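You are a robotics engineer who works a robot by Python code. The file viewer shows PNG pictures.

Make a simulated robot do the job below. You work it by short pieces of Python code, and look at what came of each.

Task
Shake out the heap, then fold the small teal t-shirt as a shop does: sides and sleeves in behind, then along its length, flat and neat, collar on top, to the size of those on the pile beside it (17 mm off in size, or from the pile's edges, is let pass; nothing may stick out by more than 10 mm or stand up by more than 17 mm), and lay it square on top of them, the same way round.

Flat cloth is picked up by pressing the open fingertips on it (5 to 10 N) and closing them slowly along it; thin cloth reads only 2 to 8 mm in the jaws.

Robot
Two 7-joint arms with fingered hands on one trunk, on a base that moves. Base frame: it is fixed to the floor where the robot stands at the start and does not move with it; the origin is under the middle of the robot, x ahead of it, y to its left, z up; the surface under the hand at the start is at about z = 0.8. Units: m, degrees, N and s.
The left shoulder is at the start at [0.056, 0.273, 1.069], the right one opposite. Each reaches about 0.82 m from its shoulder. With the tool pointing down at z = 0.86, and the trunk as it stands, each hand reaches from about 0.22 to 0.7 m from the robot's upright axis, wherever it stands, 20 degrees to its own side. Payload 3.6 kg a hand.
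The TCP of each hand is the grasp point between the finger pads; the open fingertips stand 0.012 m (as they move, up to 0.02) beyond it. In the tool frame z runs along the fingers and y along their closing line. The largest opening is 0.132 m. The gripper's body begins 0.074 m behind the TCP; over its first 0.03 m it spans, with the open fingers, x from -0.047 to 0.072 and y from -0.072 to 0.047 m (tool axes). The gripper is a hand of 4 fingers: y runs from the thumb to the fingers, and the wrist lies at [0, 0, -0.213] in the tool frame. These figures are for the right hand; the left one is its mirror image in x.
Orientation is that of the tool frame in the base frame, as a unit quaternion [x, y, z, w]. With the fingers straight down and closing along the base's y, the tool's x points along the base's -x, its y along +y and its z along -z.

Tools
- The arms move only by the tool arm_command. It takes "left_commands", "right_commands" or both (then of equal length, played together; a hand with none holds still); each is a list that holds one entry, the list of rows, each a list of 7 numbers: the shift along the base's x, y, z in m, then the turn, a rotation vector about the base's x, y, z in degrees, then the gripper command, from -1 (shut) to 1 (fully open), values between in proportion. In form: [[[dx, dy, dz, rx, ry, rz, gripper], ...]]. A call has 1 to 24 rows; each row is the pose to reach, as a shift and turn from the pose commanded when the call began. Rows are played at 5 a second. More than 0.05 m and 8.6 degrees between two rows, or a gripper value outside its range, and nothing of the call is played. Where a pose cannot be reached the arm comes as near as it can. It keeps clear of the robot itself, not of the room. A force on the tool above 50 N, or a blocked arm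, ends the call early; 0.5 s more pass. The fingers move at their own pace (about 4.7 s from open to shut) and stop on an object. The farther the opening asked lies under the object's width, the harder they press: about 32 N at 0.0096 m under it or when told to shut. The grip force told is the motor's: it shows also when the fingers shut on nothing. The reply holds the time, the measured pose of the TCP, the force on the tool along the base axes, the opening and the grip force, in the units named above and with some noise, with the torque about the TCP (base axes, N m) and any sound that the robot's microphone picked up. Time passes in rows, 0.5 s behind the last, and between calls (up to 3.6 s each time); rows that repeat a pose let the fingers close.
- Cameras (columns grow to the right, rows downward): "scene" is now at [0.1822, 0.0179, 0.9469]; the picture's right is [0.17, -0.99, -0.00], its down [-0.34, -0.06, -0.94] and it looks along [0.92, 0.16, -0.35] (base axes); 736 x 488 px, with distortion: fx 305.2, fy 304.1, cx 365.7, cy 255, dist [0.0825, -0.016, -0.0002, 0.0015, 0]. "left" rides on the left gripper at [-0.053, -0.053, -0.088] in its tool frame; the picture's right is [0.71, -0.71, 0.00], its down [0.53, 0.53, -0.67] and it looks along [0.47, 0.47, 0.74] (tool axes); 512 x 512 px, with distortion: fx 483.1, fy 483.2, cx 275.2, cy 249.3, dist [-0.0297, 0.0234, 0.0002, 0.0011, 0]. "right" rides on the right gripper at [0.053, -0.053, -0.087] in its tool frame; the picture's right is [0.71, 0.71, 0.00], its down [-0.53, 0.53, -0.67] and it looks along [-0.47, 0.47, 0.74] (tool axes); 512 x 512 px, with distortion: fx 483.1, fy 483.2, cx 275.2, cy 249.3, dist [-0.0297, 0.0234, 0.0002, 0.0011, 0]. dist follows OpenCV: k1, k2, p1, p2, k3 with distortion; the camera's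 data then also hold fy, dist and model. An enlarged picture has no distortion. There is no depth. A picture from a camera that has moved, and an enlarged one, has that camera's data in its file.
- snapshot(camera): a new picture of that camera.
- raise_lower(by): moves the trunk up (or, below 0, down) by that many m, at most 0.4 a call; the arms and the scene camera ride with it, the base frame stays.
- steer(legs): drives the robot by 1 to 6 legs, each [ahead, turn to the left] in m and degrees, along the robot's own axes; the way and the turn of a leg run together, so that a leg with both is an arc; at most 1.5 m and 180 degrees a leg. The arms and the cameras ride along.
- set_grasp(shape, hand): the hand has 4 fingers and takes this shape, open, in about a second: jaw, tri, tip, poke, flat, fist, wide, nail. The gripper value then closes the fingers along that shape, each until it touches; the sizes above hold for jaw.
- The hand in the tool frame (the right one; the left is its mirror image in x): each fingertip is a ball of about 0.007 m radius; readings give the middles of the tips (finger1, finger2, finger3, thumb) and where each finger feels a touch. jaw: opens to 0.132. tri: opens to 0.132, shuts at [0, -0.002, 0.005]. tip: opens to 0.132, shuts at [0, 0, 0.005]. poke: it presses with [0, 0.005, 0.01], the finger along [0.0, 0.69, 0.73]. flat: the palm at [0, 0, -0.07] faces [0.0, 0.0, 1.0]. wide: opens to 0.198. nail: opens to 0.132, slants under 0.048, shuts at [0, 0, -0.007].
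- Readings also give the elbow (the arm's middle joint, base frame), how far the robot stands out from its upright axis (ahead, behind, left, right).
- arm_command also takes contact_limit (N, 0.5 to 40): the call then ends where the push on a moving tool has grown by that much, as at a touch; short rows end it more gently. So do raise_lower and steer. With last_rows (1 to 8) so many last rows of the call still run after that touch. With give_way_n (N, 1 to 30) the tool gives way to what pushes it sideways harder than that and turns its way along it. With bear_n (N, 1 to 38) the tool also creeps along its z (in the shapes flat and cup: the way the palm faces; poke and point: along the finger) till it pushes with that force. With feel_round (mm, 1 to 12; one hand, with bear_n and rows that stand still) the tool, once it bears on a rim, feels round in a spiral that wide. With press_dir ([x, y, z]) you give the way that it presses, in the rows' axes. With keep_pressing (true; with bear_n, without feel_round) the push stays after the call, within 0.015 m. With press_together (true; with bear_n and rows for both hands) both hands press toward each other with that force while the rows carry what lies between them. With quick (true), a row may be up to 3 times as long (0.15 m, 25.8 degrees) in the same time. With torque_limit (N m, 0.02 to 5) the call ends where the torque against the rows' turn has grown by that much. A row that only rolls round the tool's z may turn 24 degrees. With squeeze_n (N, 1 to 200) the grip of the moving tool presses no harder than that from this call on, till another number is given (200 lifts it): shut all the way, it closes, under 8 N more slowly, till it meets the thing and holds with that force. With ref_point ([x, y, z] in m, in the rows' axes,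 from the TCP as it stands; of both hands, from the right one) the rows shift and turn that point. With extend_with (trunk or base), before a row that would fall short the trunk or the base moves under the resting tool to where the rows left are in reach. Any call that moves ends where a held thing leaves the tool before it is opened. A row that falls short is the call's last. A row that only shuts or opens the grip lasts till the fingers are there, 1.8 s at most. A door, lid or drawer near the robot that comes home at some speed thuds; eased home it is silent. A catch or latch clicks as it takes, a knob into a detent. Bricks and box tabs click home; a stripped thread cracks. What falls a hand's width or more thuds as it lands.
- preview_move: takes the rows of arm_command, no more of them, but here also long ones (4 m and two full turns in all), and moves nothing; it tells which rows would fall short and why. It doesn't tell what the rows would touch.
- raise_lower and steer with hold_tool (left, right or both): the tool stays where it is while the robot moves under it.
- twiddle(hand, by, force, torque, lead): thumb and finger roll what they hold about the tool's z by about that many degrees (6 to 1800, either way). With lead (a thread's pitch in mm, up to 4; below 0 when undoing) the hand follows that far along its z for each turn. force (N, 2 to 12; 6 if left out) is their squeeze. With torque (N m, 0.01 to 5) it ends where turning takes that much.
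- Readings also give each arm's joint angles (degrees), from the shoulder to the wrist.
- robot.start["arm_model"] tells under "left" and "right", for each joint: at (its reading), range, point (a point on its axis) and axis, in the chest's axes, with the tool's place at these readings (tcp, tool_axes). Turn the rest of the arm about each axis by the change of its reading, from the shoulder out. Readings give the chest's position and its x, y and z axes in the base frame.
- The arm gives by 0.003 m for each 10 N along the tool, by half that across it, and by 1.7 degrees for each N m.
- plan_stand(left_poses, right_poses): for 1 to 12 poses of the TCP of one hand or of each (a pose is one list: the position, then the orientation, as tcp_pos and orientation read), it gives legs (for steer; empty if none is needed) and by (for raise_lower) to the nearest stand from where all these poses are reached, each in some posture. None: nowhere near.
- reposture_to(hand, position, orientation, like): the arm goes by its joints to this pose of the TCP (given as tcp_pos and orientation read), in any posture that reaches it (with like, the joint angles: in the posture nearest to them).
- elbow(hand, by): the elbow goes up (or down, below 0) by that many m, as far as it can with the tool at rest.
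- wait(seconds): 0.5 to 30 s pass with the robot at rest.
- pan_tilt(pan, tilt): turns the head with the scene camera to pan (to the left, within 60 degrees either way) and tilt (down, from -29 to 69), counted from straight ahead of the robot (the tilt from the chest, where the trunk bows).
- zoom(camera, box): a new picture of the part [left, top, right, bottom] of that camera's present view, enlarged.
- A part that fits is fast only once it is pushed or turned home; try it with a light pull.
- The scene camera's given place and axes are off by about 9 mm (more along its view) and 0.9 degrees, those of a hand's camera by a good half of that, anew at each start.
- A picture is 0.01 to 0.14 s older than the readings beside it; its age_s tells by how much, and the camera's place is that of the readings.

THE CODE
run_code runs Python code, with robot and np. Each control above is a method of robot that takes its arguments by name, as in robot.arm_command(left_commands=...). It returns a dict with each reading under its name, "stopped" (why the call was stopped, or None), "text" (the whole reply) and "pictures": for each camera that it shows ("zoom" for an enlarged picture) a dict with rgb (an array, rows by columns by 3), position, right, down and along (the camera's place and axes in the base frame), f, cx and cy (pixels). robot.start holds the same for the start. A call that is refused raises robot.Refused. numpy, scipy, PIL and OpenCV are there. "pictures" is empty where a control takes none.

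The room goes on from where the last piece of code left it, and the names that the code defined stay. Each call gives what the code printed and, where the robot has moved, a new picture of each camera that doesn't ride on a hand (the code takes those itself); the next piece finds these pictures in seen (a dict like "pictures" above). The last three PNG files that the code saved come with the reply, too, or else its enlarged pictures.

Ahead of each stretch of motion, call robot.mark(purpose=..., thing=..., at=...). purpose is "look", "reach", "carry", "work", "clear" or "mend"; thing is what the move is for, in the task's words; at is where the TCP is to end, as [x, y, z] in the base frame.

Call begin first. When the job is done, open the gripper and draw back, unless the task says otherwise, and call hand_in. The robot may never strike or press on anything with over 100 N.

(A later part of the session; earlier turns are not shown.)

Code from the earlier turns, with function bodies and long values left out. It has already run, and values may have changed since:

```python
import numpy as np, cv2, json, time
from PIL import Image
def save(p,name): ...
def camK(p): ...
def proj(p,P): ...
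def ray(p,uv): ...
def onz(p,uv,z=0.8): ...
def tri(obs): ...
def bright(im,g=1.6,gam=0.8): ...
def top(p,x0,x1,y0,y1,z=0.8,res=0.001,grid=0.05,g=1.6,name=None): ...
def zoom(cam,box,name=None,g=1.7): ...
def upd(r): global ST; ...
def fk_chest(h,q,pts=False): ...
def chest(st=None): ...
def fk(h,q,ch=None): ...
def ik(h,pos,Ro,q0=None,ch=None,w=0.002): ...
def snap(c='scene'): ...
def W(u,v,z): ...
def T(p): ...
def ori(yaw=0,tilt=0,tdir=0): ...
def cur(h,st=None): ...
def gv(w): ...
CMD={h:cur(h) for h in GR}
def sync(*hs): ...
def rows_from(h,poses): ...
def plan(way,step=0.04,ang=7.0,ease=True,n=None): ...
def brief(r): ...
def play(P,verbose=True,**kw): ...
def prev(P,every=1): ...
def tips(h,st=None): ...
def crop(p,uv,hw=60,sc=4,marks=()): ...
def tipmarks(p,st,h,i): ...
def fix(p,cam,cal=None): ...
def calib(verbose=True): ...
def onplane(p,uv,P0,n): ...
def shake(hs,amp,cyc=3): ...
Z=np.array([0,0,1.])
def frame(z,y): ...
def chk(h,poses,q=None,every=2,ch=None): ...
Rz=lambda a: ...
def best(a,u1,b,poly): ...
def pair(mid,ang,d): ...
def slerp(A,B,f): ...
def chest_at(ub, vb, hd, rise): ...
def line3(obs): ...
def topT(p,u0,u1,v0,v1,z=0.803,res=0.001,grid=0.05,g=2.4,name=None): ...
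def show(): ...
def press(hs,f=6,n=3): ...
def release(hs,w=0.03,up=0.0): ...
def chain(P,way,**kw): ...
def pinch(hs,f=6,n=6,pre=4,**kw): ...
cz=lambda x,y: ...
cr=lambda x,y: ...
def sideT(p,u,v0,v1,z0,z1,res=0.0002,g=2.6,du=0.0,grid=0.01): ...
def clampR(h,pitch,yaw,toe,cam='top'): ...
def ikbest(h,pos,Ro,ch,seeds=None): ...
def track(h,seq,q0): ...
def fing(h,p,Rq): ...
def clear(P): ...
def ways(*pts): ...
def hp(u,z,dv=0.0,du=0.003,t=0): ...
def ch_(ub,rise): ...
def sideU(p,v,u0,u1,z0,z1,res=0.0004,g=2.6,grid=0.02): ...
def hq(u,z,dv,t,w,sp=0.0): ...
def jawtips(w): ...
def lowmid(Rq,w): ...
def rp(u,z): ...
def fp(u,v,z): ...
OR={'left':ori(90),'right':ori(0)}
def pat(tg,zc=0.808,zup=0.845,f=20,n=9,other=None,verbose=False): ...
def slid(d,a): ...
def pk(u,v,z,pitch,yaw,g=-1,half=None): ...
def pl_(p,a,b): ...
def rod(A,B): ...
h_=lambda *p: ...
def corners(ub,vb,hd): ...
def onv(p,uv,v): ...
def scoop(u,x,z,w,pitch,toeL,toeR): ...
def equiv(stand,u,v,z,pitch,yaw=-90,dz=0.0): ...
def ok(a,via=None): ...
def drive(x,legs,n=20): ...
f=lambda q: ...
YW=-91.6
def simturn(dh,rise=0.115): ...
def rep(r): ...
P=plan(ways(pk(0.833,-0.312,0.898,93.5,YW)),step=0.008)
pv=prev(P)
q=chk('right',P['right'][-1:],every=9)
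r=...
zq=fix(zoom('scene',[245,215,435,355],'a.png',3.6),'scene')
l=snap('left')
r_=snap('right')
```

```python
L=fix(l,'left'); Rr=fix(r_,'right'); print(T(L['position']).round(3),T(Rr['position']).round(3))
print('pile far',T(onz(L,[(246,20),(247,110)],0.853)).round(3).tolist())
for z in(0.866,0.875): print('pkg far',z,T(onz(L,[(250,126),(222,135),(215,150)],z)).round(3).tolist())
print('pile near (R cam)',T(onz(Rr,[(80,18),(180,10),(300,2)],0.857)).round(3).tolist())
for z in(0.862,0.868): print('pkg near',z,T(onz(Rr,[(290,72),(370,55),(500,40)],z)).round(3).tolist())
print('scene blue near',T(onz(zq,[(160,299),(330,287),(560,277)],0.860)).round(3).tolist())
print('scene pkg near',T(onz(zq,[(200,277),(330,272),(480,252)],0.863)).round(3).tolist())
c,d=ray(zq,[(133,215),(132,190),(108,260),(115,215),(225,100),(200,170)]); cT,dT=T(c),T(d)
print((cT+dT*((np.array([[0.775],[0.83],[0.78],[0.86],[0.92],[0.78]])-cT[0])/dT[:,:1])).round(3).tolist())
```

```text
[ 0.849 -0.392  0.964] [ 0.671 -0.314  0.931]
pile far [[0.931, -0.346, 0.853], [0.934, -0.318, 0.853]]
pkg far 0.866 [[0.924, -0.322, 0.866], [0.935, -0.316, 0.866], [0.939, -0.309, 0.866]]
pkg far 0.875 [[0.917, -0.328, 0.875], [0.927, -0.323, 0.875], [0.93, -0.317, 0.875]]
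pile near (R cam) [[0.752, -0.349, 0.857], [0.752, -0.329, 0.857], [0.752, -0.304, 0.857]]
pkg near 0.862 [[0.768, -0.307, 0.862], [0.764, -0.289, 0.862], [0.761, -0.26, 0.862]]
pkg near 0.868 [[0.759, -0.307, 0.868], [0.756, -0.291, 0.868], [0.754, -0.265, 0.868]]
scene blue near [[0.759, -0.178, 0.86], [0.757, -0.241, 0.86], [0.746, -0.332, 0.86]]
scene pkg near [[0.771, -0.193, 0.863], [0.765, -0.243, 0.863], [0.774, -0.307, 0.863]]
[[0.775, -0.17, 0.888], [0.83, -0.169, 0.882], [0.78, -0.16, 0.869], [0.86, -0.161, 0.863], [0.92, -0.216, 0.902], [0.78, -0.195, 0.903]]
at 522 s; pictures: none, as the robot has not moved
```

```python
robot.mark(purpose='clear',thing='folded teal t-shirt on the pile',at=W(0.88,-0.33,0.98).tolist())
KW=np.array([0.020,0.04,0.065,0.088]); KP=np.array([[0.829,-0.312,0.898,93.5,0.063],[0.829,-0.316,0.902,92,0.063],[0.828,-0.327,0.911,87,0.065],[0.826,-0.338,0.925,82,0.068]])
P={h:[pk(0.831,-0.312,0.898,93.5,YW)[h],pk(0.829,-0.312,0.898,93.5,YW)[h]] for h in OR}
for w in np.linspace(0.020,0.088,14):
    q=[np.interp(w,KW,KP[:,i]) for i in range(5)]; a=pk(q[0],q[1],q[2],q[3],YW,gv(w),q[4])
    for h in OR: P[h].append(a[h])
P=chain(P,ways(pk(0.824,-0.340,0.95,79,YW,gv(0.088),0.069),pk(0.82,-0.325,0.985,78,YW,gv(0.088),0.07)),step=0.014)
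print(len(P['left'])); pv=prev(P); q=chk('right',P['right'],every=4)
```

```text
22
every row is in reach
left fingertips at the last pose, as now bent (base frame): [[0.932, -0.216, 0.988], [0.93, -0.203, 0.985], [0.918, -0.204, 0.976], [0.92, -0.219, 0.98]]
right fingertips at the last pose, as now bent (base frame): [[0.781, -0.219, 0.978], [0.792, -0.216, 0.985], [0.793, -0.23, 0.988], [0.781, -0.233, 0.981]]
[ 0.77 -0.31  0.9 ] [ 118.   13. -122.   71.  105.  -29.   15.] 0.0 0.0 [ 0.43 -0.43  1.22]
[ 0.77 -0.31  0.9 ] [ 119.   13. -123.   72.  105.  -29.   15.] 0.0 0.0 [ 0.43 -0.43  1.23]
[ 0.76 -0.32  0.91] [ 120.   13. -124.   72.  104.  -31.   15.] 0.0 0.0 [ 0.43 -0.43  1.23]
[ 0.76 -0.33  0.92] [ 123.   13. -125.   73.  104.  -33.   15.] 0.0 0.0 [ 0.42 -0.42  1.24]
[ 0.76 -0.34  0.93] [ 125.   13. -126.   75.  103.  -36.   15.] 0.0 0.0 [ 0.42 -0.42  1.26]
[ 0.75 -0.33  0.98] [ 130.   14. -123.   75.  107.  -43.   11.] 0.0 0.0 [ 0.41 -0.41  1.28]
[ 0.75 -0.32  0.98] [ 131.   14. -122.   75.  107.  -43.   11.] 0.0 0.0 [ 0.41 -0.41  1.29]
at 523 s; pictures: scene
```

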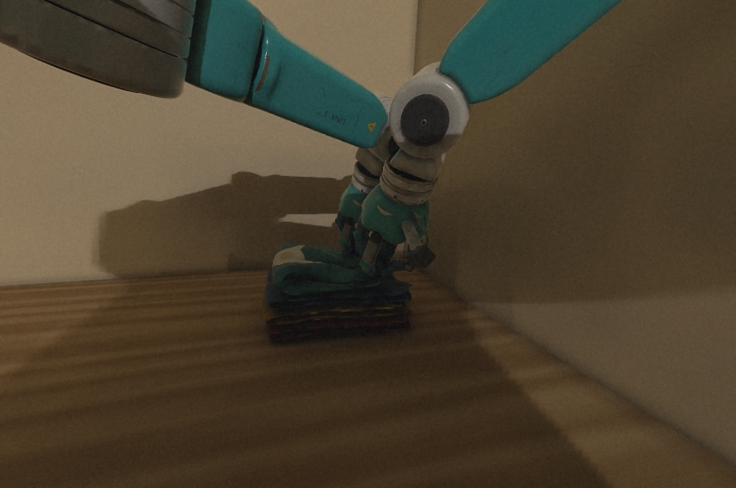

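```python
P2={h:P[h][16:] for h in P}
r=play({h:P[h][:16] for h in P}); rep(r)
zq=fix(zoom('scene',[245,215,455,355],'a.png',3.6),'scene')
l=snap('left'); r_=snap('right')
Image.fromarray(np.hstack([bright(l['rgb'],2.4),bright(r_['rgb'],2.4)])).save('b.png')
```

```text
t=530.3 stopped=None
 left T=[ 0.8944 -0.34    0.9235] F=[0.0, 0.2, 0.2] w=0.0871 gf=0.0 q=[98.7, 15.0, -92.4, 36.0, -98.9, 62.5, -62.3] elbowT=[ 0.63 -0.07  1.13]
 right T=[ 0.7584 -0.3367  0.9243] F=[0.0, 0.1, -0.3] w=0.0871 gf=0.1 q=[125.0, 13.3, -126.0, 75.0, 103.4, -34.9, 14.8] elbowT=[ 0.42 -0.42  1.25]
 > left joints allow a turn about the tool's z of: [110.0, -230.0]
 > right joints allow a turn about the tool's z of: [20.0, -150.0]
 chest [ 0.217 -0.125  1.095]
base [np.float64(0.207), np.float64(-0.12), -24.5] L [ 0.8944 -0.34    0.9235] R [ 0.7584 -0.3367  0.9243] elbow [ 0.42  -0.419  1.254] [125.0, 13.3, -126.0, 75.0, 103.4, -34.9, 14.8] q4L 36.0 None []
at 531 s; pictures: scene, a.png, b.png
```

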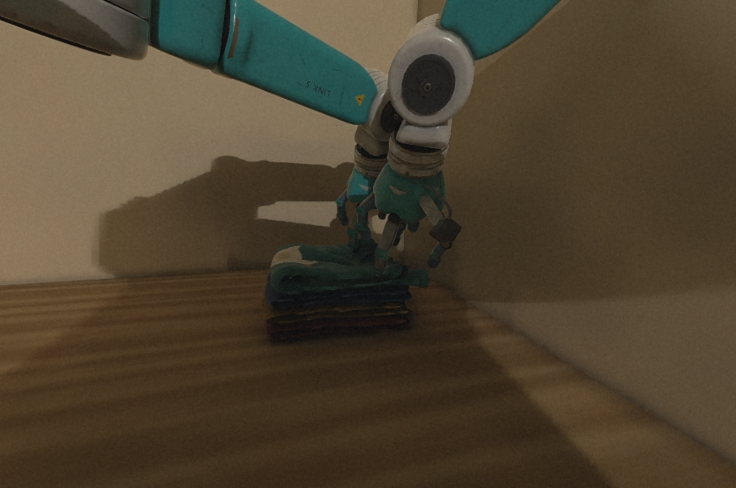

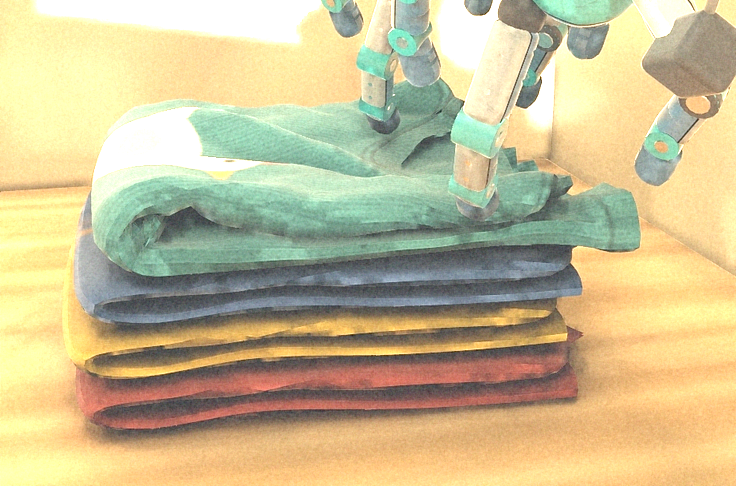

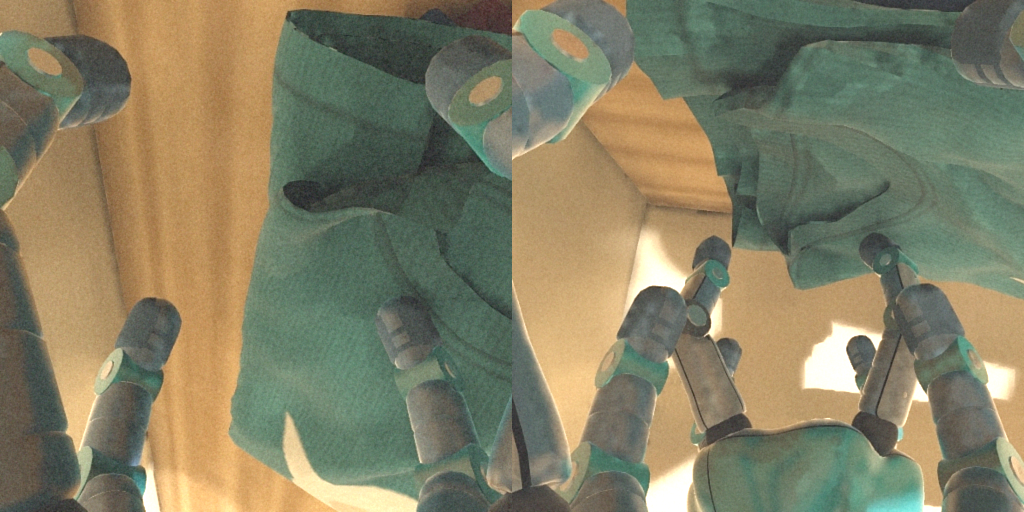

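```python
r=play(P2); rep(r)
zq=fix(zoom('scene',[245,215,455,355],'a.png',3.4),'scene')
l=snap('left'); r_=snap('right'); L=fix(l,'left'); Rr=fix(r_,'right')
Image.fromarray(np.hstack([bright(l['rgb'],2.4),bright(r_['rgb'],2.4)])).save('b.png')
topT(L,0.72,0.97,-0.43,-0.13,z=0.875,res=0.0005,grid=0.02,name='c.png',g=2.6)
print(T(L['position']),T(Rr['position']))
```

```text
t=532.3 stopped=None
 left T=[ 0.8906 -0.3272  0.9839] F=[0.4, 0.4, 0.5] w=0.0874 gf=0.0 q=[103.2, 24.5, -90.4, 48.7, -97.7, 64.3, -57.9] elbowT=[ 0.64 -0.03  1.17]
 right T=[ 0.7505 -0.3235  0.9842] F=[-0.1, 0.2, -0.1] w=0.0874 gf=0.0 q=[131.0, 14.4, -122.3, 75.0, 108.2, -43.3, 9.6] elbowT=[ 0.41 -0.41  1.29]
 > left joints allow a turn about the tool's z of: [110.0, -230.0]
 > right joints allow a turn about the tool's z of: [40.0, -160.0]
 chest [ 0.217 -0.125  1.095]
base [np.float64(0.207), np.float64(-0.12), -24.5] L [ 0.8906 -0.3272  0.9839] R [ 0.7505 -0.3235  0.9842] elbow [ 0.405 -0.408  1.286] [131.0, 14.4, -122.3, 75.0, 108.2, -43.3, 9.6] q4L 48.7 None []
[ 0.84391905 -0.38426395  1.06988205] [ 0.65153761 -0.31772141  1.0184172 ]
at 532 s; pictures: scene, a.png, b.png, c.png
```

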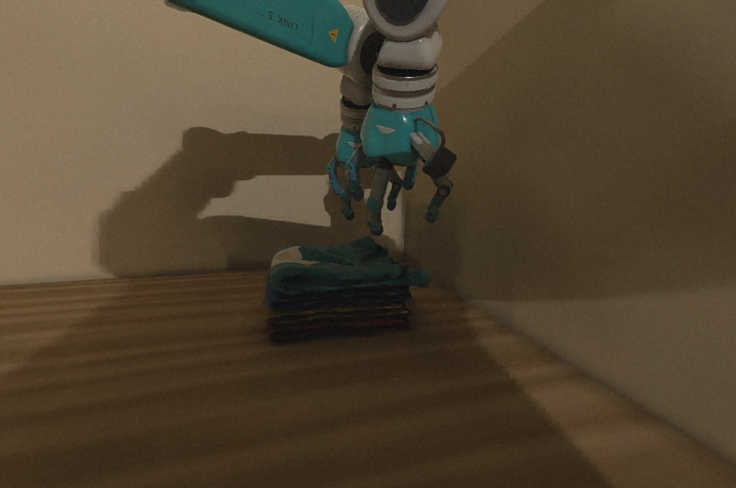

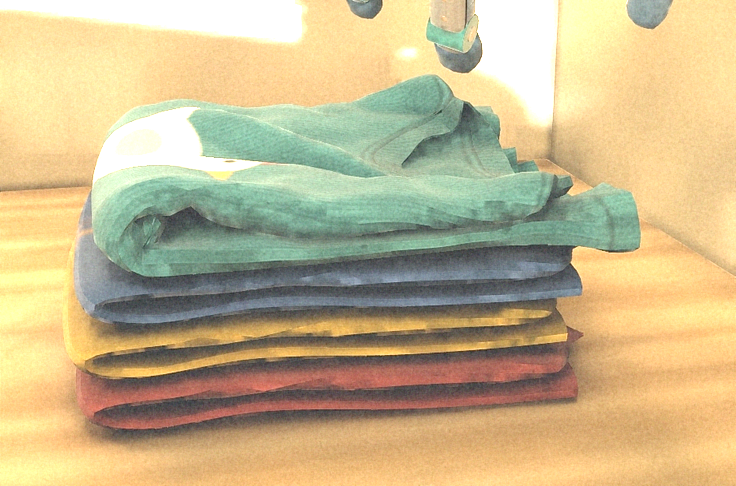

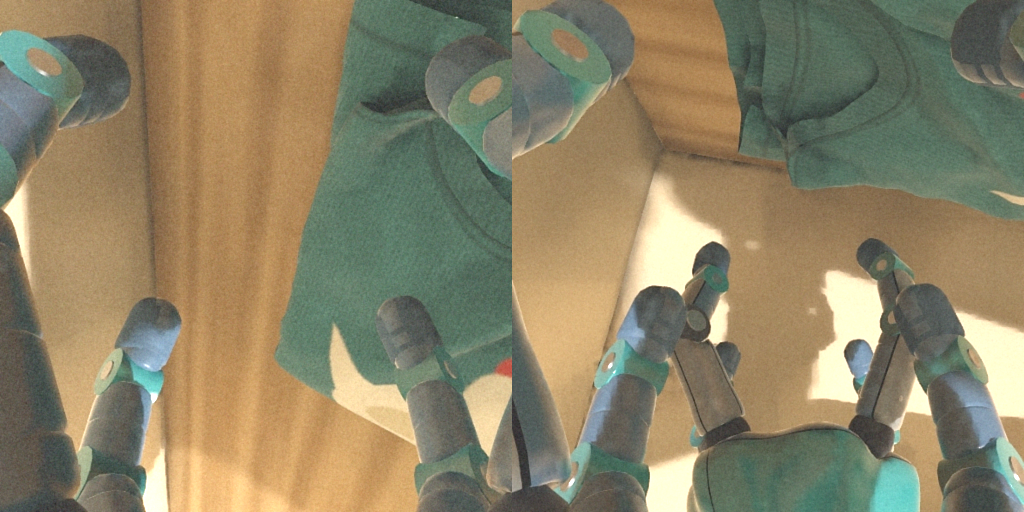

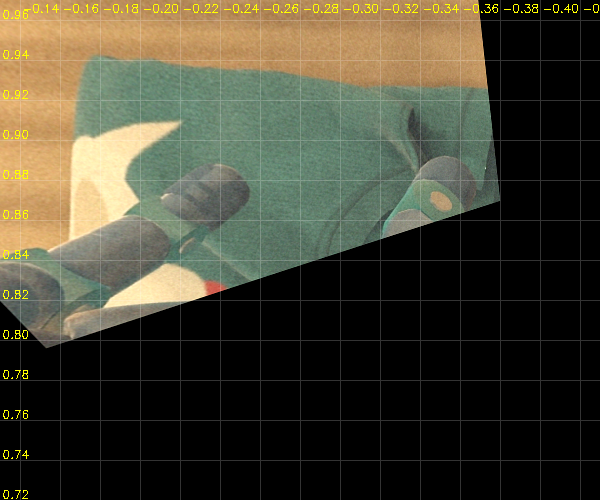

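```python
RP=clampR('right',88,-90,12,'out'); pP=W(0.645,-0.285,1.03)
RLs=clampR('left',58,-91.6,0,'top'); oL,tl=lowmid(RLs,0.132)
pL=W(0.843,-0.285,0.925)-oL; print(T(pL).round(3),T(pL+tl).round(3))
P=plan({'right':[(W(0.70,-0.305,1.01),clampR('right',83,-90,23,'out'),1.0),(pP,RP,1.0),(pP,RP,1.0)],
        'left':[(W(0.885,-0.31,0.995),clampR('left',73,-91.6,-27,'top'),gv(0.088)),(W(0.865,-0.315,0.985),clampR('left',63,-91.6,-12,'top'),1.0),(pL,RLs,1.0)]},step=0.014,ang=4)
print(len(P['left'])); pv=prev(P); q=chk('right',P['right'],every=3); q=chk('left',P['left'],every=3)
print(track('left',[('c',pL+W(0,0,-0.045),RLs,None),('e',pL+W(0,-0.035,-0.045),RLs,None)],q))
```

```text
[ 0.842 -0.326  0.957] [[ 0.791 -0.284  0.925]
 [ 0.895 -0.286  0.925]]
13
every row is in reach
left fingertips at the last pose, as now bent (base frame): [[0.916, -0.245, 0.97], [0.909, -0.185, 0.932], [0.838, -0.192, 0.931], [0.845, -0.252, 0.97]]
right fingertips at the last pose, as now bent (base frame): [[0.639, -0.17, 1.016], [0.708, -0.159, 1.03], [0.718, -0.231, 1.032], [0.648, -0.24, 1.017]]
[ 0.74 -0.32  0.99] [ 131.   15. -122.   76.  109.  -44.   10.] 0.0 0.0 [ 0.4  -0.41  1.29]
[ 0.71 -0.31  1.01] [ 132.   19. -116.   79.  116.  -51.    4.] 0.0 0.0 [ 0.39 -0.42  1.3 ]
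[ 0.67 -0.29  1.02] [ 133.   23. -112.   81.  123.  -57.    1.] 0.0 0.0 [ 0.38 -0.44  1.31]
[ 0.65 -0.29  1.03] [ 133.   25. -109.   82.  128.  -62.   -0.] 0.0 0.0 [ 0.38 -0.44  1.32]
[ 0.65 -0.29  1.03] [ 133.   25. -109.   82.  128.  -62.   -0.] 0.0 0.0 [ 0.38 -0.44  1.32]
[ 0.65 -0.29  1.03] [ 133.   25. -109.   82.  128.  -62.   -0.] 0.0 0.0 [ 0.38 -0.44  1.32]
[ 0.89 -0.32  0.99] [103.  25. -90.  50. -97.  64. -58.] 0.0 0.0 [ 0.65 -0.03  1.17]
[ 0.89 -0.31  0.99] [102.  30. -87.  55. -94.  63. -58.] 0.0 0.0 [ 0.66 -0.    1.18]
[ 0.87 -0.31  0.99] [ 99.  33. -82.  55. -87.  63. -65.] 0.0 0.0 [0.66 0.02 1.17]
[ 0.86 -0.32  0.98] [ 95.  33. -75.  52. -79.  64. -73.] 0.0 0.0 [0.67 0.02 1.15]
[ 0.84 -0.33  0.96] [ 91.  30. -71.  46. -72.  66. -82.] 0.0 0.0 [0.67 0.02 1.12]
[ 0.84 -0.33  0.96] [ 91.  30. -71.  46. -72.  66. -82.] 0.0 0.0 [0.67 0.02 1.12]
['c      q=[ 87.  29. -71.  46. -73.  63. -84.] e=0.0000/0.0 elbow=[0.67 0.02 1.1 ] wrist=[ 0.85 -0.21  1.09]', 'e      q=[ 90.  19. -70.  29. -71.  65. -90.] e=0.0000/0.0 elbow=[ 0.64 -0.04  1.1 ] wrist=[ 0.85 -0.25  1.09]']
at 532 s; pictures: scene
```

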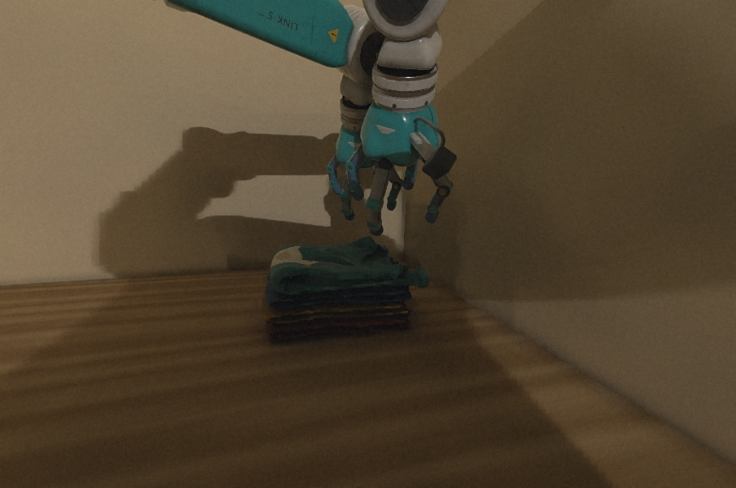

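```python
robot.mark(purpose='mend',thing='top half of the folded teal t-shirt, crept toward the fold',at=pL.tolist())
pP=W(0.645,-0.26,1.03)
P=plan({'right':[(W(0.70,-0.293,1.01),clampR('right',83,-90,23,'out'),1.0),(pP,RP,1.0),(pP,RP,1.0)],
        'left':[(W(0.885,-0.31,0.995),clampR('left',73,-91.6,-27,'top'),gv(0.088)),(W(0.865,-0.315,0.985),clampR('left',63,-91.6,-12,'top'),1.0),(pL,RLs,1.0)]},step=0.014,ang=4)
pv=prev(P)
if 'every row is in reach' in pv['text']:
    r=play(P); rep(r)
zq=fix(zoom('scene',[245,215,455,355],'a.png',3.4),'scene')
l=snap('left'); r_=snap('right'); L=fix(l,'left'); Rr=fix(r_,'right')
Image.fromarray(np.hstack([bright(l['rgb'],2.4),bright(r_['rgb'],2.4)])).save('b.png')
topT(L,0.72,0.97,-0.43,-0.13,z=0.875,res=0.0005,grid=0.02,name='c.png',g=2.6)
print(T(L['position']),T(Rr['position']))
```

```text
every row is in reach
left fingertips at the last pose, as now bent (base frame): [[0.916, -0.245, 0.97], [0.909, -0.185, 0.932], [0.838, -0.192, 0.931], [0.845, -0.252, 0.97]]
right fingertips at the last pose, as now bent (base frame): [[0.636, -0.145, 1.016], [0.705, -0.135, 1.03], [0.714, -0.206, 1.032], [0.645, -0.215, 1.017]]
t=535.5 stopped=None
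 left T=[ 0.8418 -0.3262  0.9551] F=[0.2, 0.2, 0.7] w=0.1319 gf=0.1 q=[90.8, 30.8, -71.2, 46.4, -71.2, 66.0, -81.7] elbowT=[0.67 0.02 1.13]
 right T=[ 0.6451 -0.2607  1.0293] F=[-0.2, 0.0, -0.1] w=0.1317 gf=0.0 q=[133.3, 21.7, -106.9, 80.1, 128.1, -63.5, 1.7] elbowT=[ 0.38 -0.43  1.31]
 > left joints allow a turn about the tool's z of: [90.0, -260.0]
 > right joints allow a turn about the tool's z of: [190.0, -180.0]
 chest [ 0.217 -0.125  1.095]
base [np.float64(0.207), np.float64(-0.12), -24.5] L [ 0.8418 -0.3262  0.9551] R [ 0.6451 -0.2607  1.0293] elbow [ 0.383 -0.43   1.314] [133.3, 21.7, -106.9, 80.1, 128.1, -63.5, 1.7] q4L 46.4 None []
[ 0.84193801 -0.34464668  1.06647509] [ 0.56503295 -0.26237255  1.09651043]
at 535 s; pictures: scene, a.png, b.png, c.png
```

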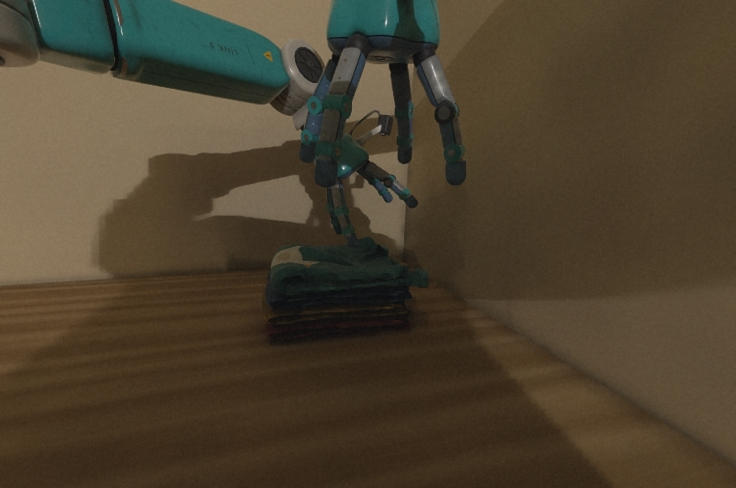

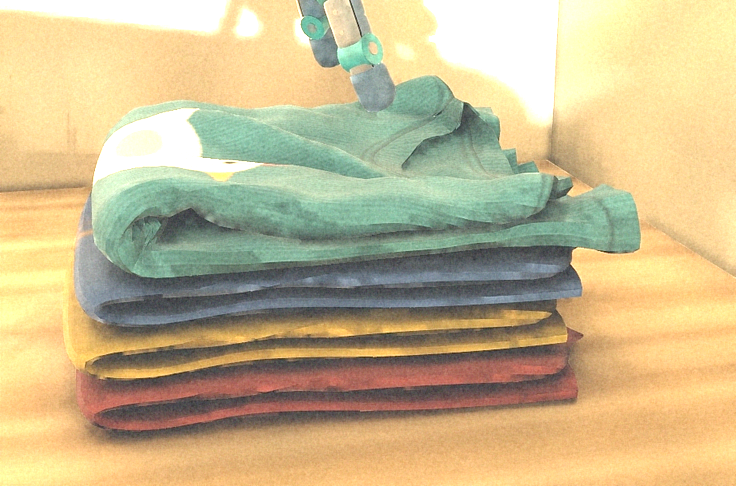

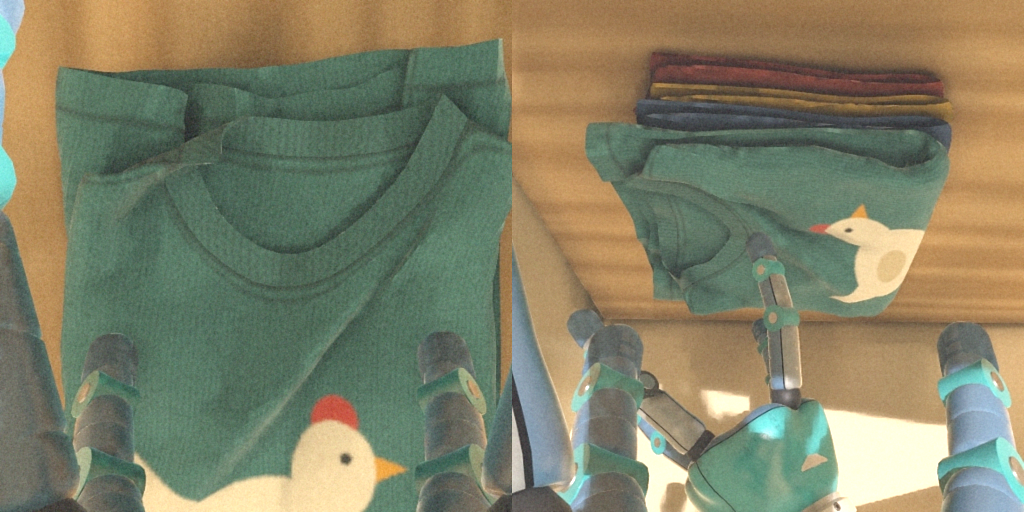

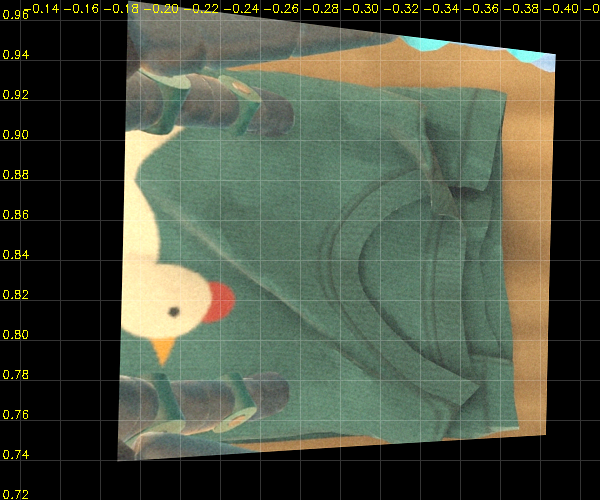

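```python
pL=W(0.843,-0.283,0.880)-oL
r=play(plan({'left':[(pL,RLs,1.0)]},step=0.012),verbose=False); print(r['left_contact_force'],T(tips('left')).round(3).tolist())
p0,R0=CMD['left']
r=play({'left':[(p0+W(0,-0.012*f,0),R0,1.0) for f in(0,0,0,0,0.25,0.5,0.75,1.0)]},bear_n=2.2,press_dir=[0,0,-1],verbose=False); print(r['left_contact_force'],T(tips('left')).round(3).tolist())
def views(zt=0.875):
    global zq,l,r_,L,Rr
    zq=fix(zoom('scene',[245,215,455,355],'a.png',3.4),'scene')
    l=snap('left'); r_=snap('right'); L=fix(l,'left'); Rr=fix(r_,'right')
    Image.fromarray(np.hstack([bright(l['rgb'],2.4),bright(r_['rgb'],2.4)])).save('b.png')
    topT(L,0.72,0.97,-0.43,-0.13,z=zt,res=0.0005,grid=0.02,name='c.png',g=2.6)
views()
```

```text
[0.1, 0.2, 2.1] [[0.892, -0.374, 0.934], [0.895, -0.285, 0.879], [0.792, -0.283, 0.879], [0.789, -0.37, 0.933]]
[-0.5, 1.5, 1.6] [[0.893, -0.384, 0.934], [0.895, -0.295, 0.878], [0.791, -0.294, 0.879], [0.789, -0.381, 0.933]]
at 540 s; pictures: scene, a.png, b.png, c.png
```

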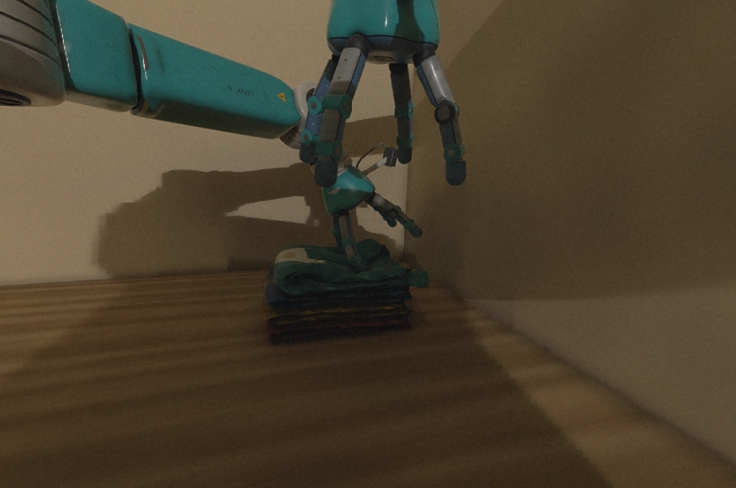

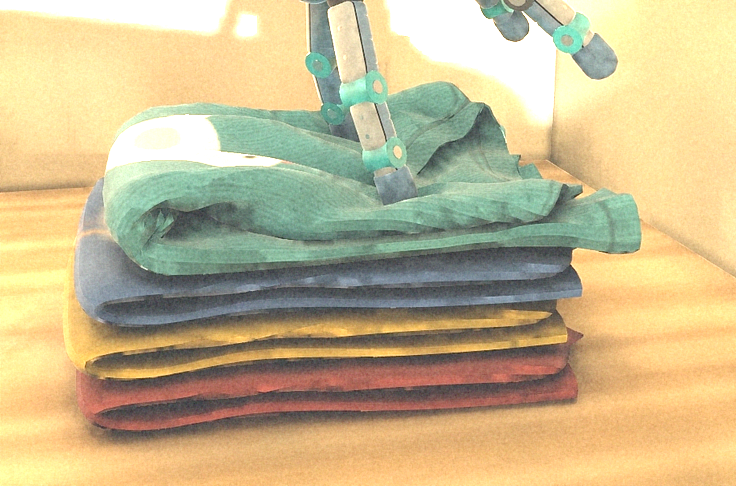

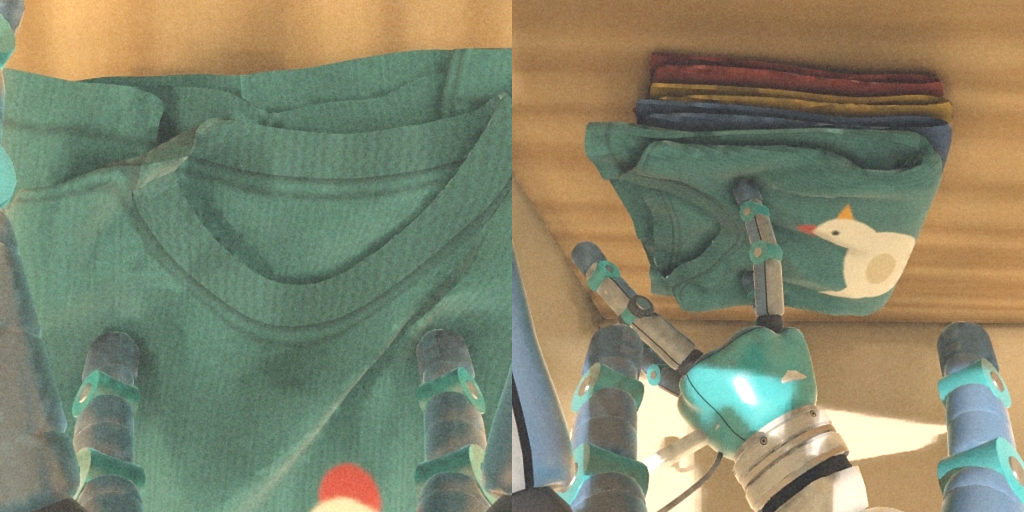

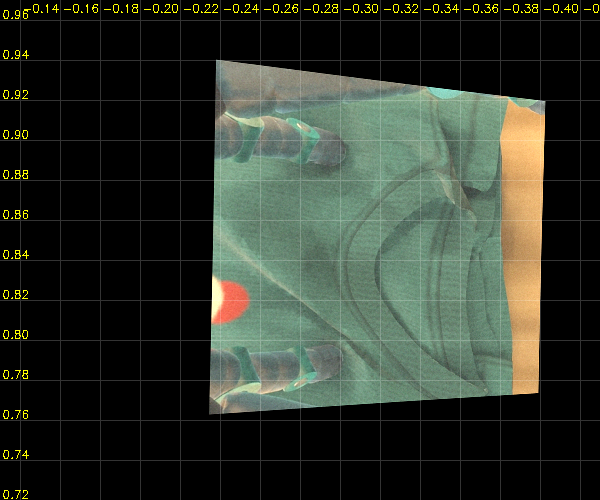

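```python
p0,R0=CMD['left']; c0=p0+oL
rows=[]
for f in(0.15,0.35,0.55,0.75,0.9,1.0):
    Rn=Rz(-3.5*f); rows.append((c0+W(0.006*f,-0.020*f,0)-Rn@oL,Rn@R0,1.0))
r=play({'left':rows},bear_n=2.2,press_dir=[0,0,-1],verbose=False); print(r['left_contact_force'],T(tips('left')).round(3).tolist(),r['stopped']); rep(r)
views()
```

```text
[-0.7, 1.6, 2.3] [[0.893, -0.408, 0.934], [0.899, -0.32, 0.879], [0.798, -0.31, 0.879], [0.79, -0.398, 0.933]] None
base [np.float64(0.207), np.float64(-0.12), -24.5] L [ 0.8458 -0.356   0.9106] R [ 0.645  -0.2605  1.0293] elbow [ 0.384 -0.43   1.314] [133.3, 21.7, -106.9, 80.1, 128.1, -63.5, 1.7] q4L 19.8 None []
at 542 s; pictures: scene, a.png, b.png, c.png
```

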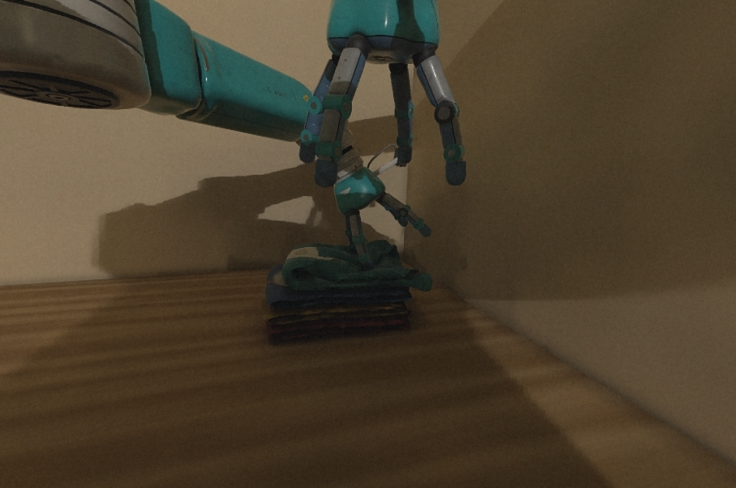

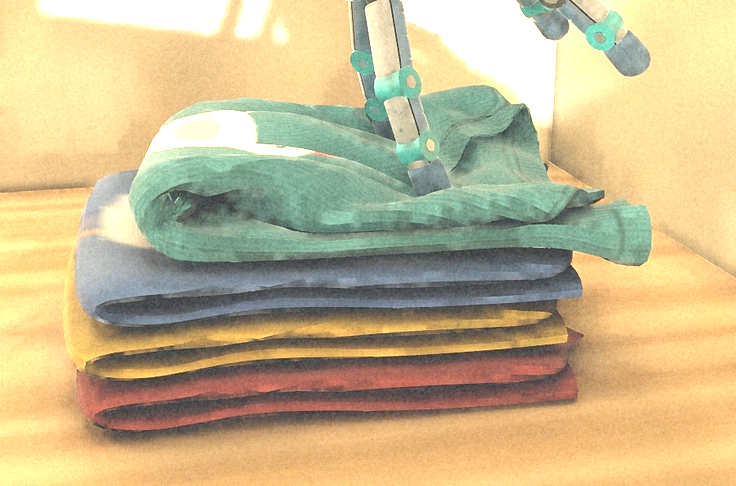

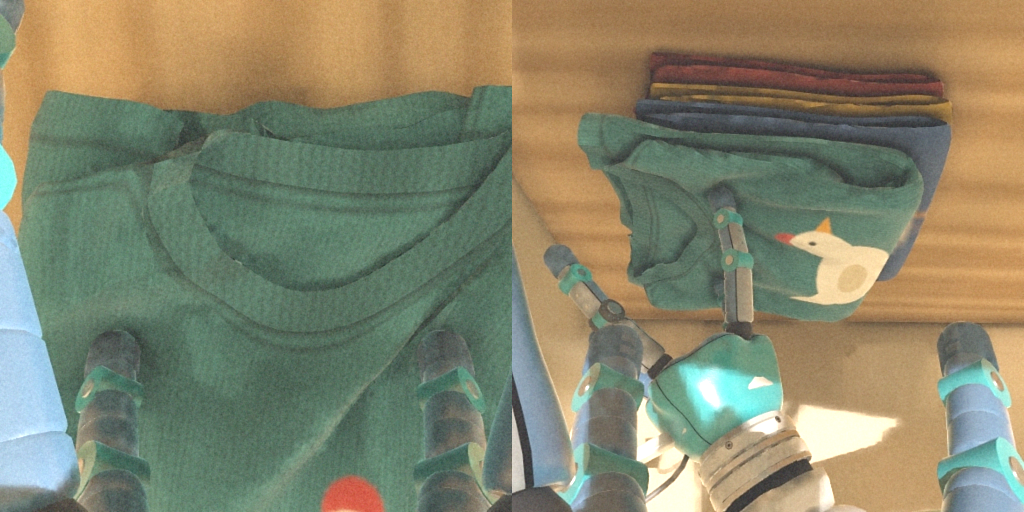

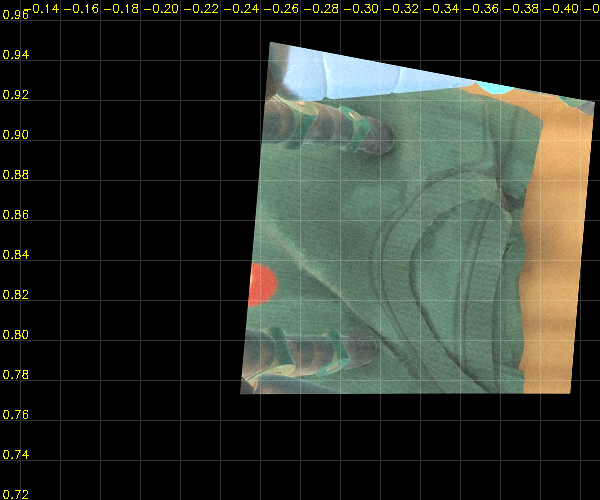

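```python
robot.mark(purpose='mend',thing='fold end of the teal t-shirt, 3 cm inside the pile edge',at=W(0.855,-0.245,0.94).tolist())
p0,R0=CMD['left']
RLs=clampR('left',62,-95,0,'top'); oL,tl=lowmid(RLs,0.132)
pL=W(0.856,-0.19,0.935)-oL
P=plan({'left':[(p0+Z*0.04,R0,1.0),(pL,RLs,1.0)]},step=0.02); pv=prev(P)
if 'every row is in reach' in pv['text']:
    r=play(P,verbose=False); rep(r)
views(0.885)
topT(Rr,0.72,0.97,-0.43,-0.13,z=0.872,res=0.0005,grid=0.02,name='a.png',g=2.6)
```

```text
every row is in reach
left fingertips at the last pose, as now bent (base frame): [[0.928, -0.168, 0.983], [0.924, -0.078, 0.934], [0.822, -0.081, 0.934], [0.825, -0.172, 0.981]]
base [np.float64(0.207), np.float64(-0.12), -24.5] L [ 0.852  -0.2332  0.9626] R [ 0.6452 -0.2609  1.0292] elbow [ 0.384 -0.43   1.314] [133.3, 21.7, -106.9, 80.1, 128.1, -63.5, 1.7] q4L 60.3 None []
at 545 s; pictures: scene, b.png, c.png, a.png
```

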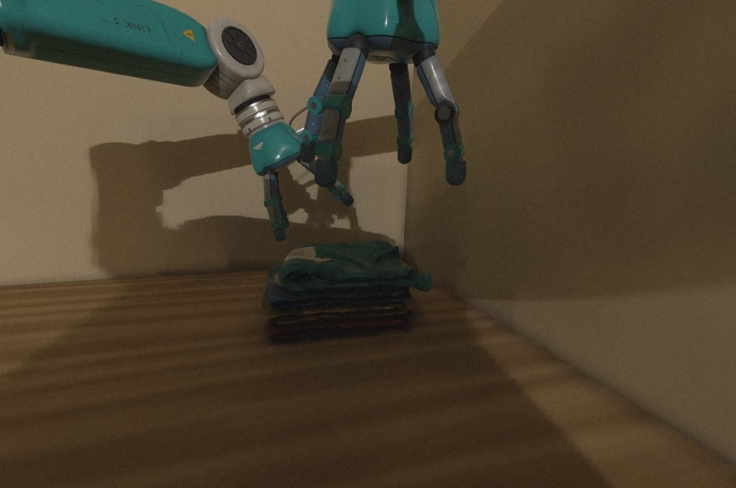

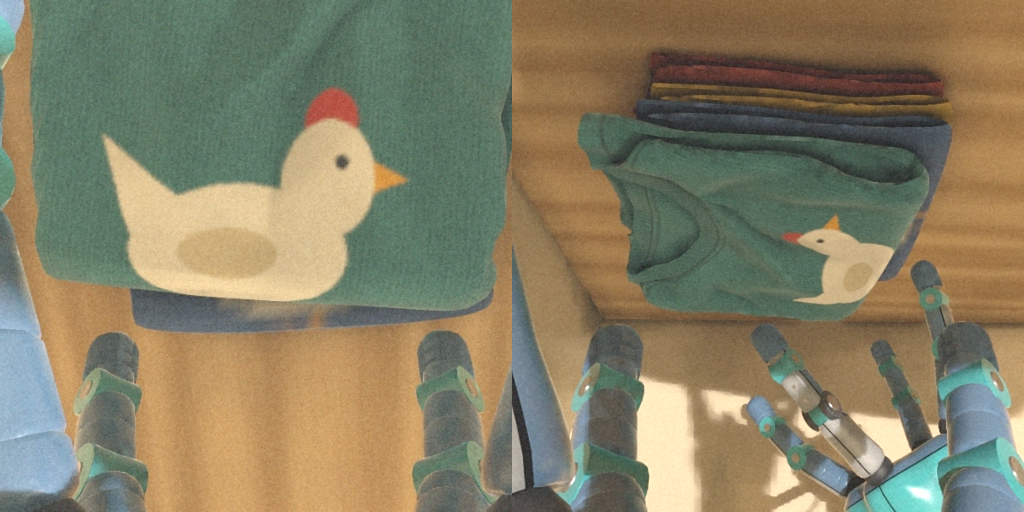

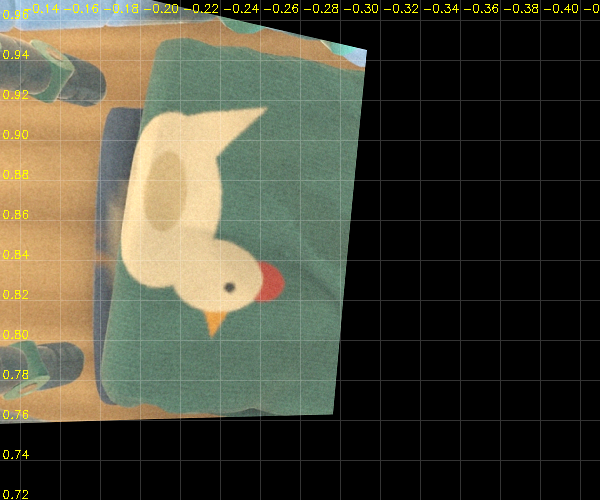

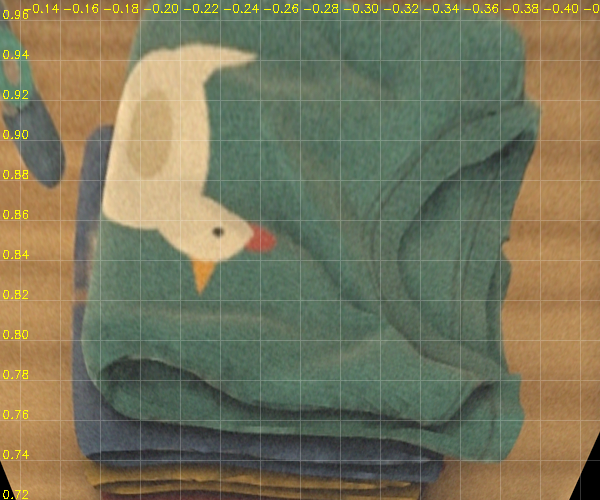

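```python
import inspect
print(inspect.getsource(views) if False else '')
views(0.875)
print(cur('left')); print(T(cur('left')[0]))
print(tips('left'))
```

```text
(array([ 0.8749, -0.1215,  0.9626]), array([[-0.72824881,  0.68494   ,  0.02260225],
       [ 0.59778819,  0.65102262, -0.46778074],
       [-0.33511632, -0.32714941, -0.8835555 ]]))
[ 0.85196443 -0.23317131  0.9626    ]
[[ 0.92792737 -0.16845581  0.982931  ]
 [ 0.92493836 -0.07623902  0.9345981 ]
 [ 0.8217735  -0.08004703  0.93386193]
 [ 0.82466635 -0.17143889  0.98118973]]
at 545 s; pictures: a.png, b.png, c.png
```

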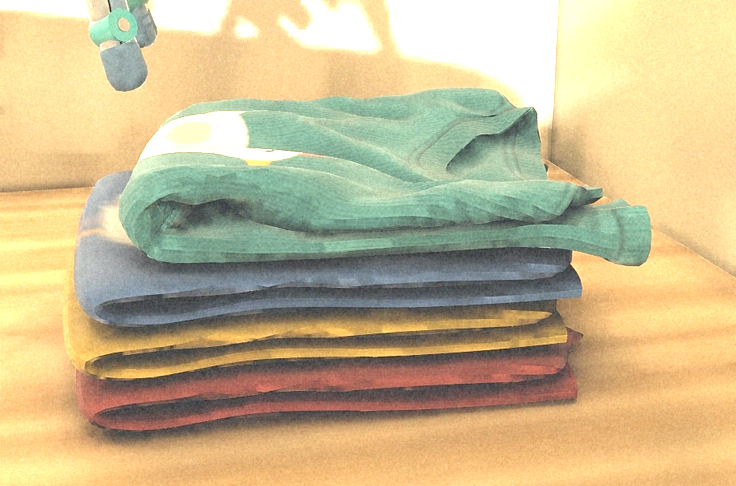

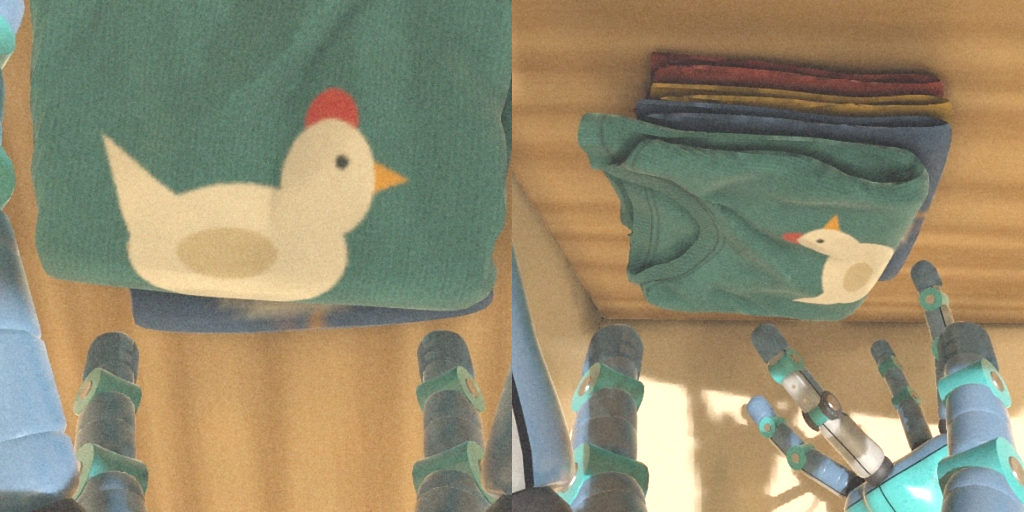

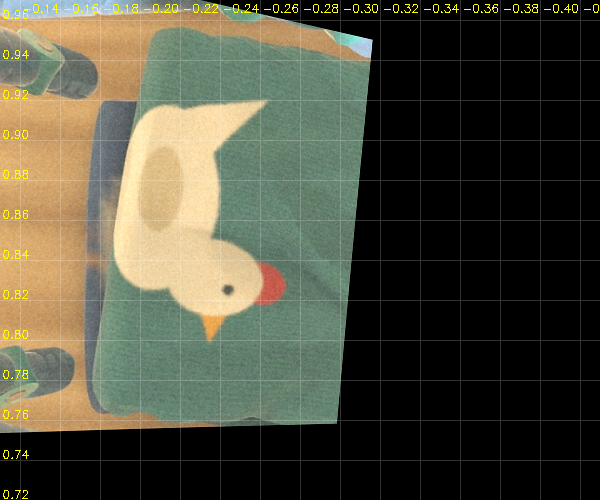

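```python
z1=fix(zoom('scene',[350,225,450,292],'a.png',1.5),'scene')
z2=fix(zoom('right',[50,70,260,280+40],'b.png',1.7),'right')
z3=fix(zoom('right',[50,30,460,440],'c.png',1.7),'right')
for z in (z1,z2,z3): print(z['rgb'].shape, T(z['position']).round(3))
```

```text
(486, 736, 3) [ 0.375 -0.176  1.011]
(512, 512, 3) [ 0.565 -0.263  1.096]
(512, 512, 3) [ 0.565 -0.263  1.096]
at 545 s; pictures: a.png, b.png, c.png
```

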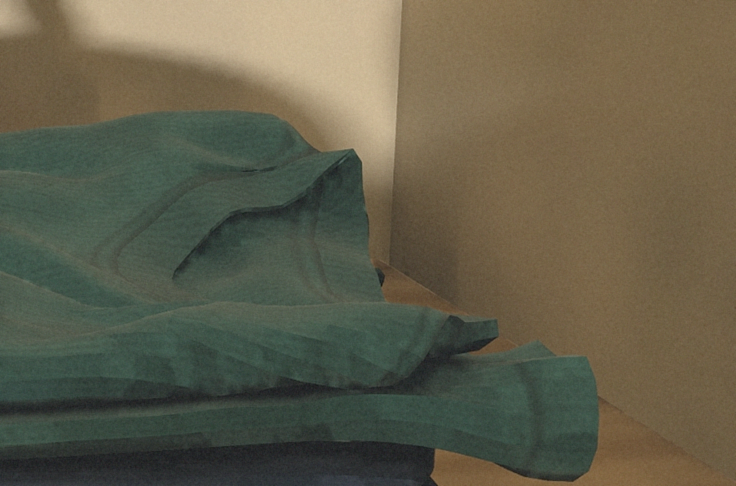

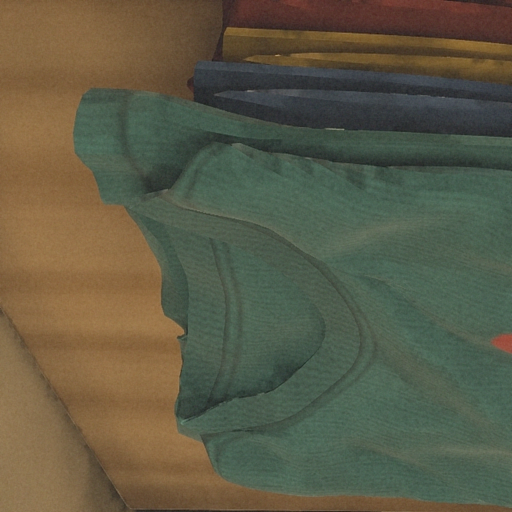

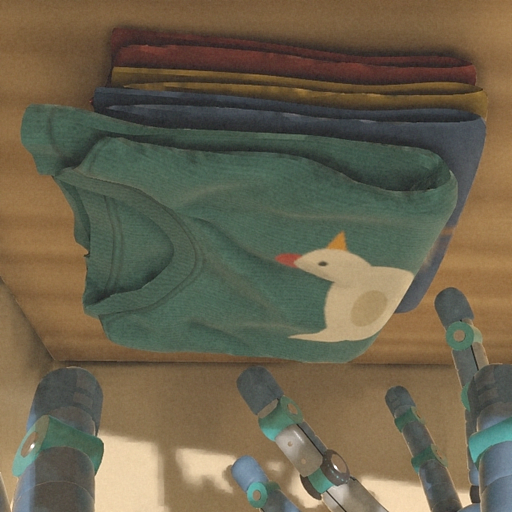

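```python
pts={'far tip':((354,151),(183,423)),'near tip':((497,322),(128,208)),'V neck':((176,277),(326,330)),
'hem near low':((585,478),(88,90)),'hem near top':((588,358),(76,148)),'hem 2':((538,342),(103,203)),
'near shoulder':((405,383),(212,143)),'far shoulder':((278,116),(222,478)),'pile corner':((433,447),(195,103)),'notch':((380,262),(185,333))}
for k,(a,b) in pts.items():
    P,e=tri([(z1,a),(z2,b)])
    print(k,T(P).round(3),np.round(e,4))
```

```text
far tip [ 0.86  -0.379  0.904] [0.0012 0.0012]
near tip [ 0.772 -0.376  0.886] [0.0004 0.0004]
V neck [ 0.832 -0.326  0.883] [0.0007 0.0007]
hem near low [ 0.75  -0.387  0.859] [0.0002 0.0002]
hem near top [ 0.75  -0.385  0.884] [0.0007 0.0007]
hem 2 [ 0.775 -0.387  0.88 ] [0.001 0.001]
near shoulder [ 0.75  -0.346  0.882] [0.0001 0.0001]
far shoulder [ 0.895 -0.372  0.906] [0.0013 0.0013]
pile corner [ 0.746 -0.352  0.869] [0.0006 0.0006]
notch [ 0.835 -0.376  0.882] [0.0011 0.0011]
at 545 s; pictures: none, as the robot has not moved
```

```python
obs={'eye':((342,161),(324,264)),'beak':((407,180),(343,232)),'tail':((103,133),(290,337)),'comb':((334,88),(276,258)),'wing':((227,252),(371,306))}
for k,(a,b) in obs.items():
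    P,e=tri([(L,a),(z3,b)])
    print(k,T(P).round(3),np.round(e,4))
print('Lcam',T(L['position']).round(3))
z4=fix(zoom('scene',[258,228,348,288+20],'a.png',1.3),'scene')
im=sideT(z4,0.765,-0.14,-0.27,0.84,0.92) if False else None
for u in (0.765,):
    try:
        im=sideT(zq,u,-0.14,-0.40,0.84,0.92,res=0.0003,g=1.5)
        print(type(im),np.shape(im))
        Image.fromarray(np.asarray(im)).save('b.png')
    except Exception as e: print(e)
```

```text
eye [ 0.827 -0.243  0.893] [0.0028 0.0028]
beak [ 0.803 -0.234  0.891] [0.0023 0.0023]
tail [ 0.914 -0.26   0.889] [0.0032 0.0032]
comb [ 0.828 -0.269  0.889] [0.0024 0.0024]
wing [ 0.874 -0.211  0.889] [0.0032 0.0032]
Lcam [ 0.849 -0.259  1.072]
OpenCV(4.12.0) /io/opencv/modules/imgproc/src/imgwarp.cpp:1703: error: (-215:Assertion failed) !_map1.empty() in function 'remap'
at 545 s; pictures: a.png
```

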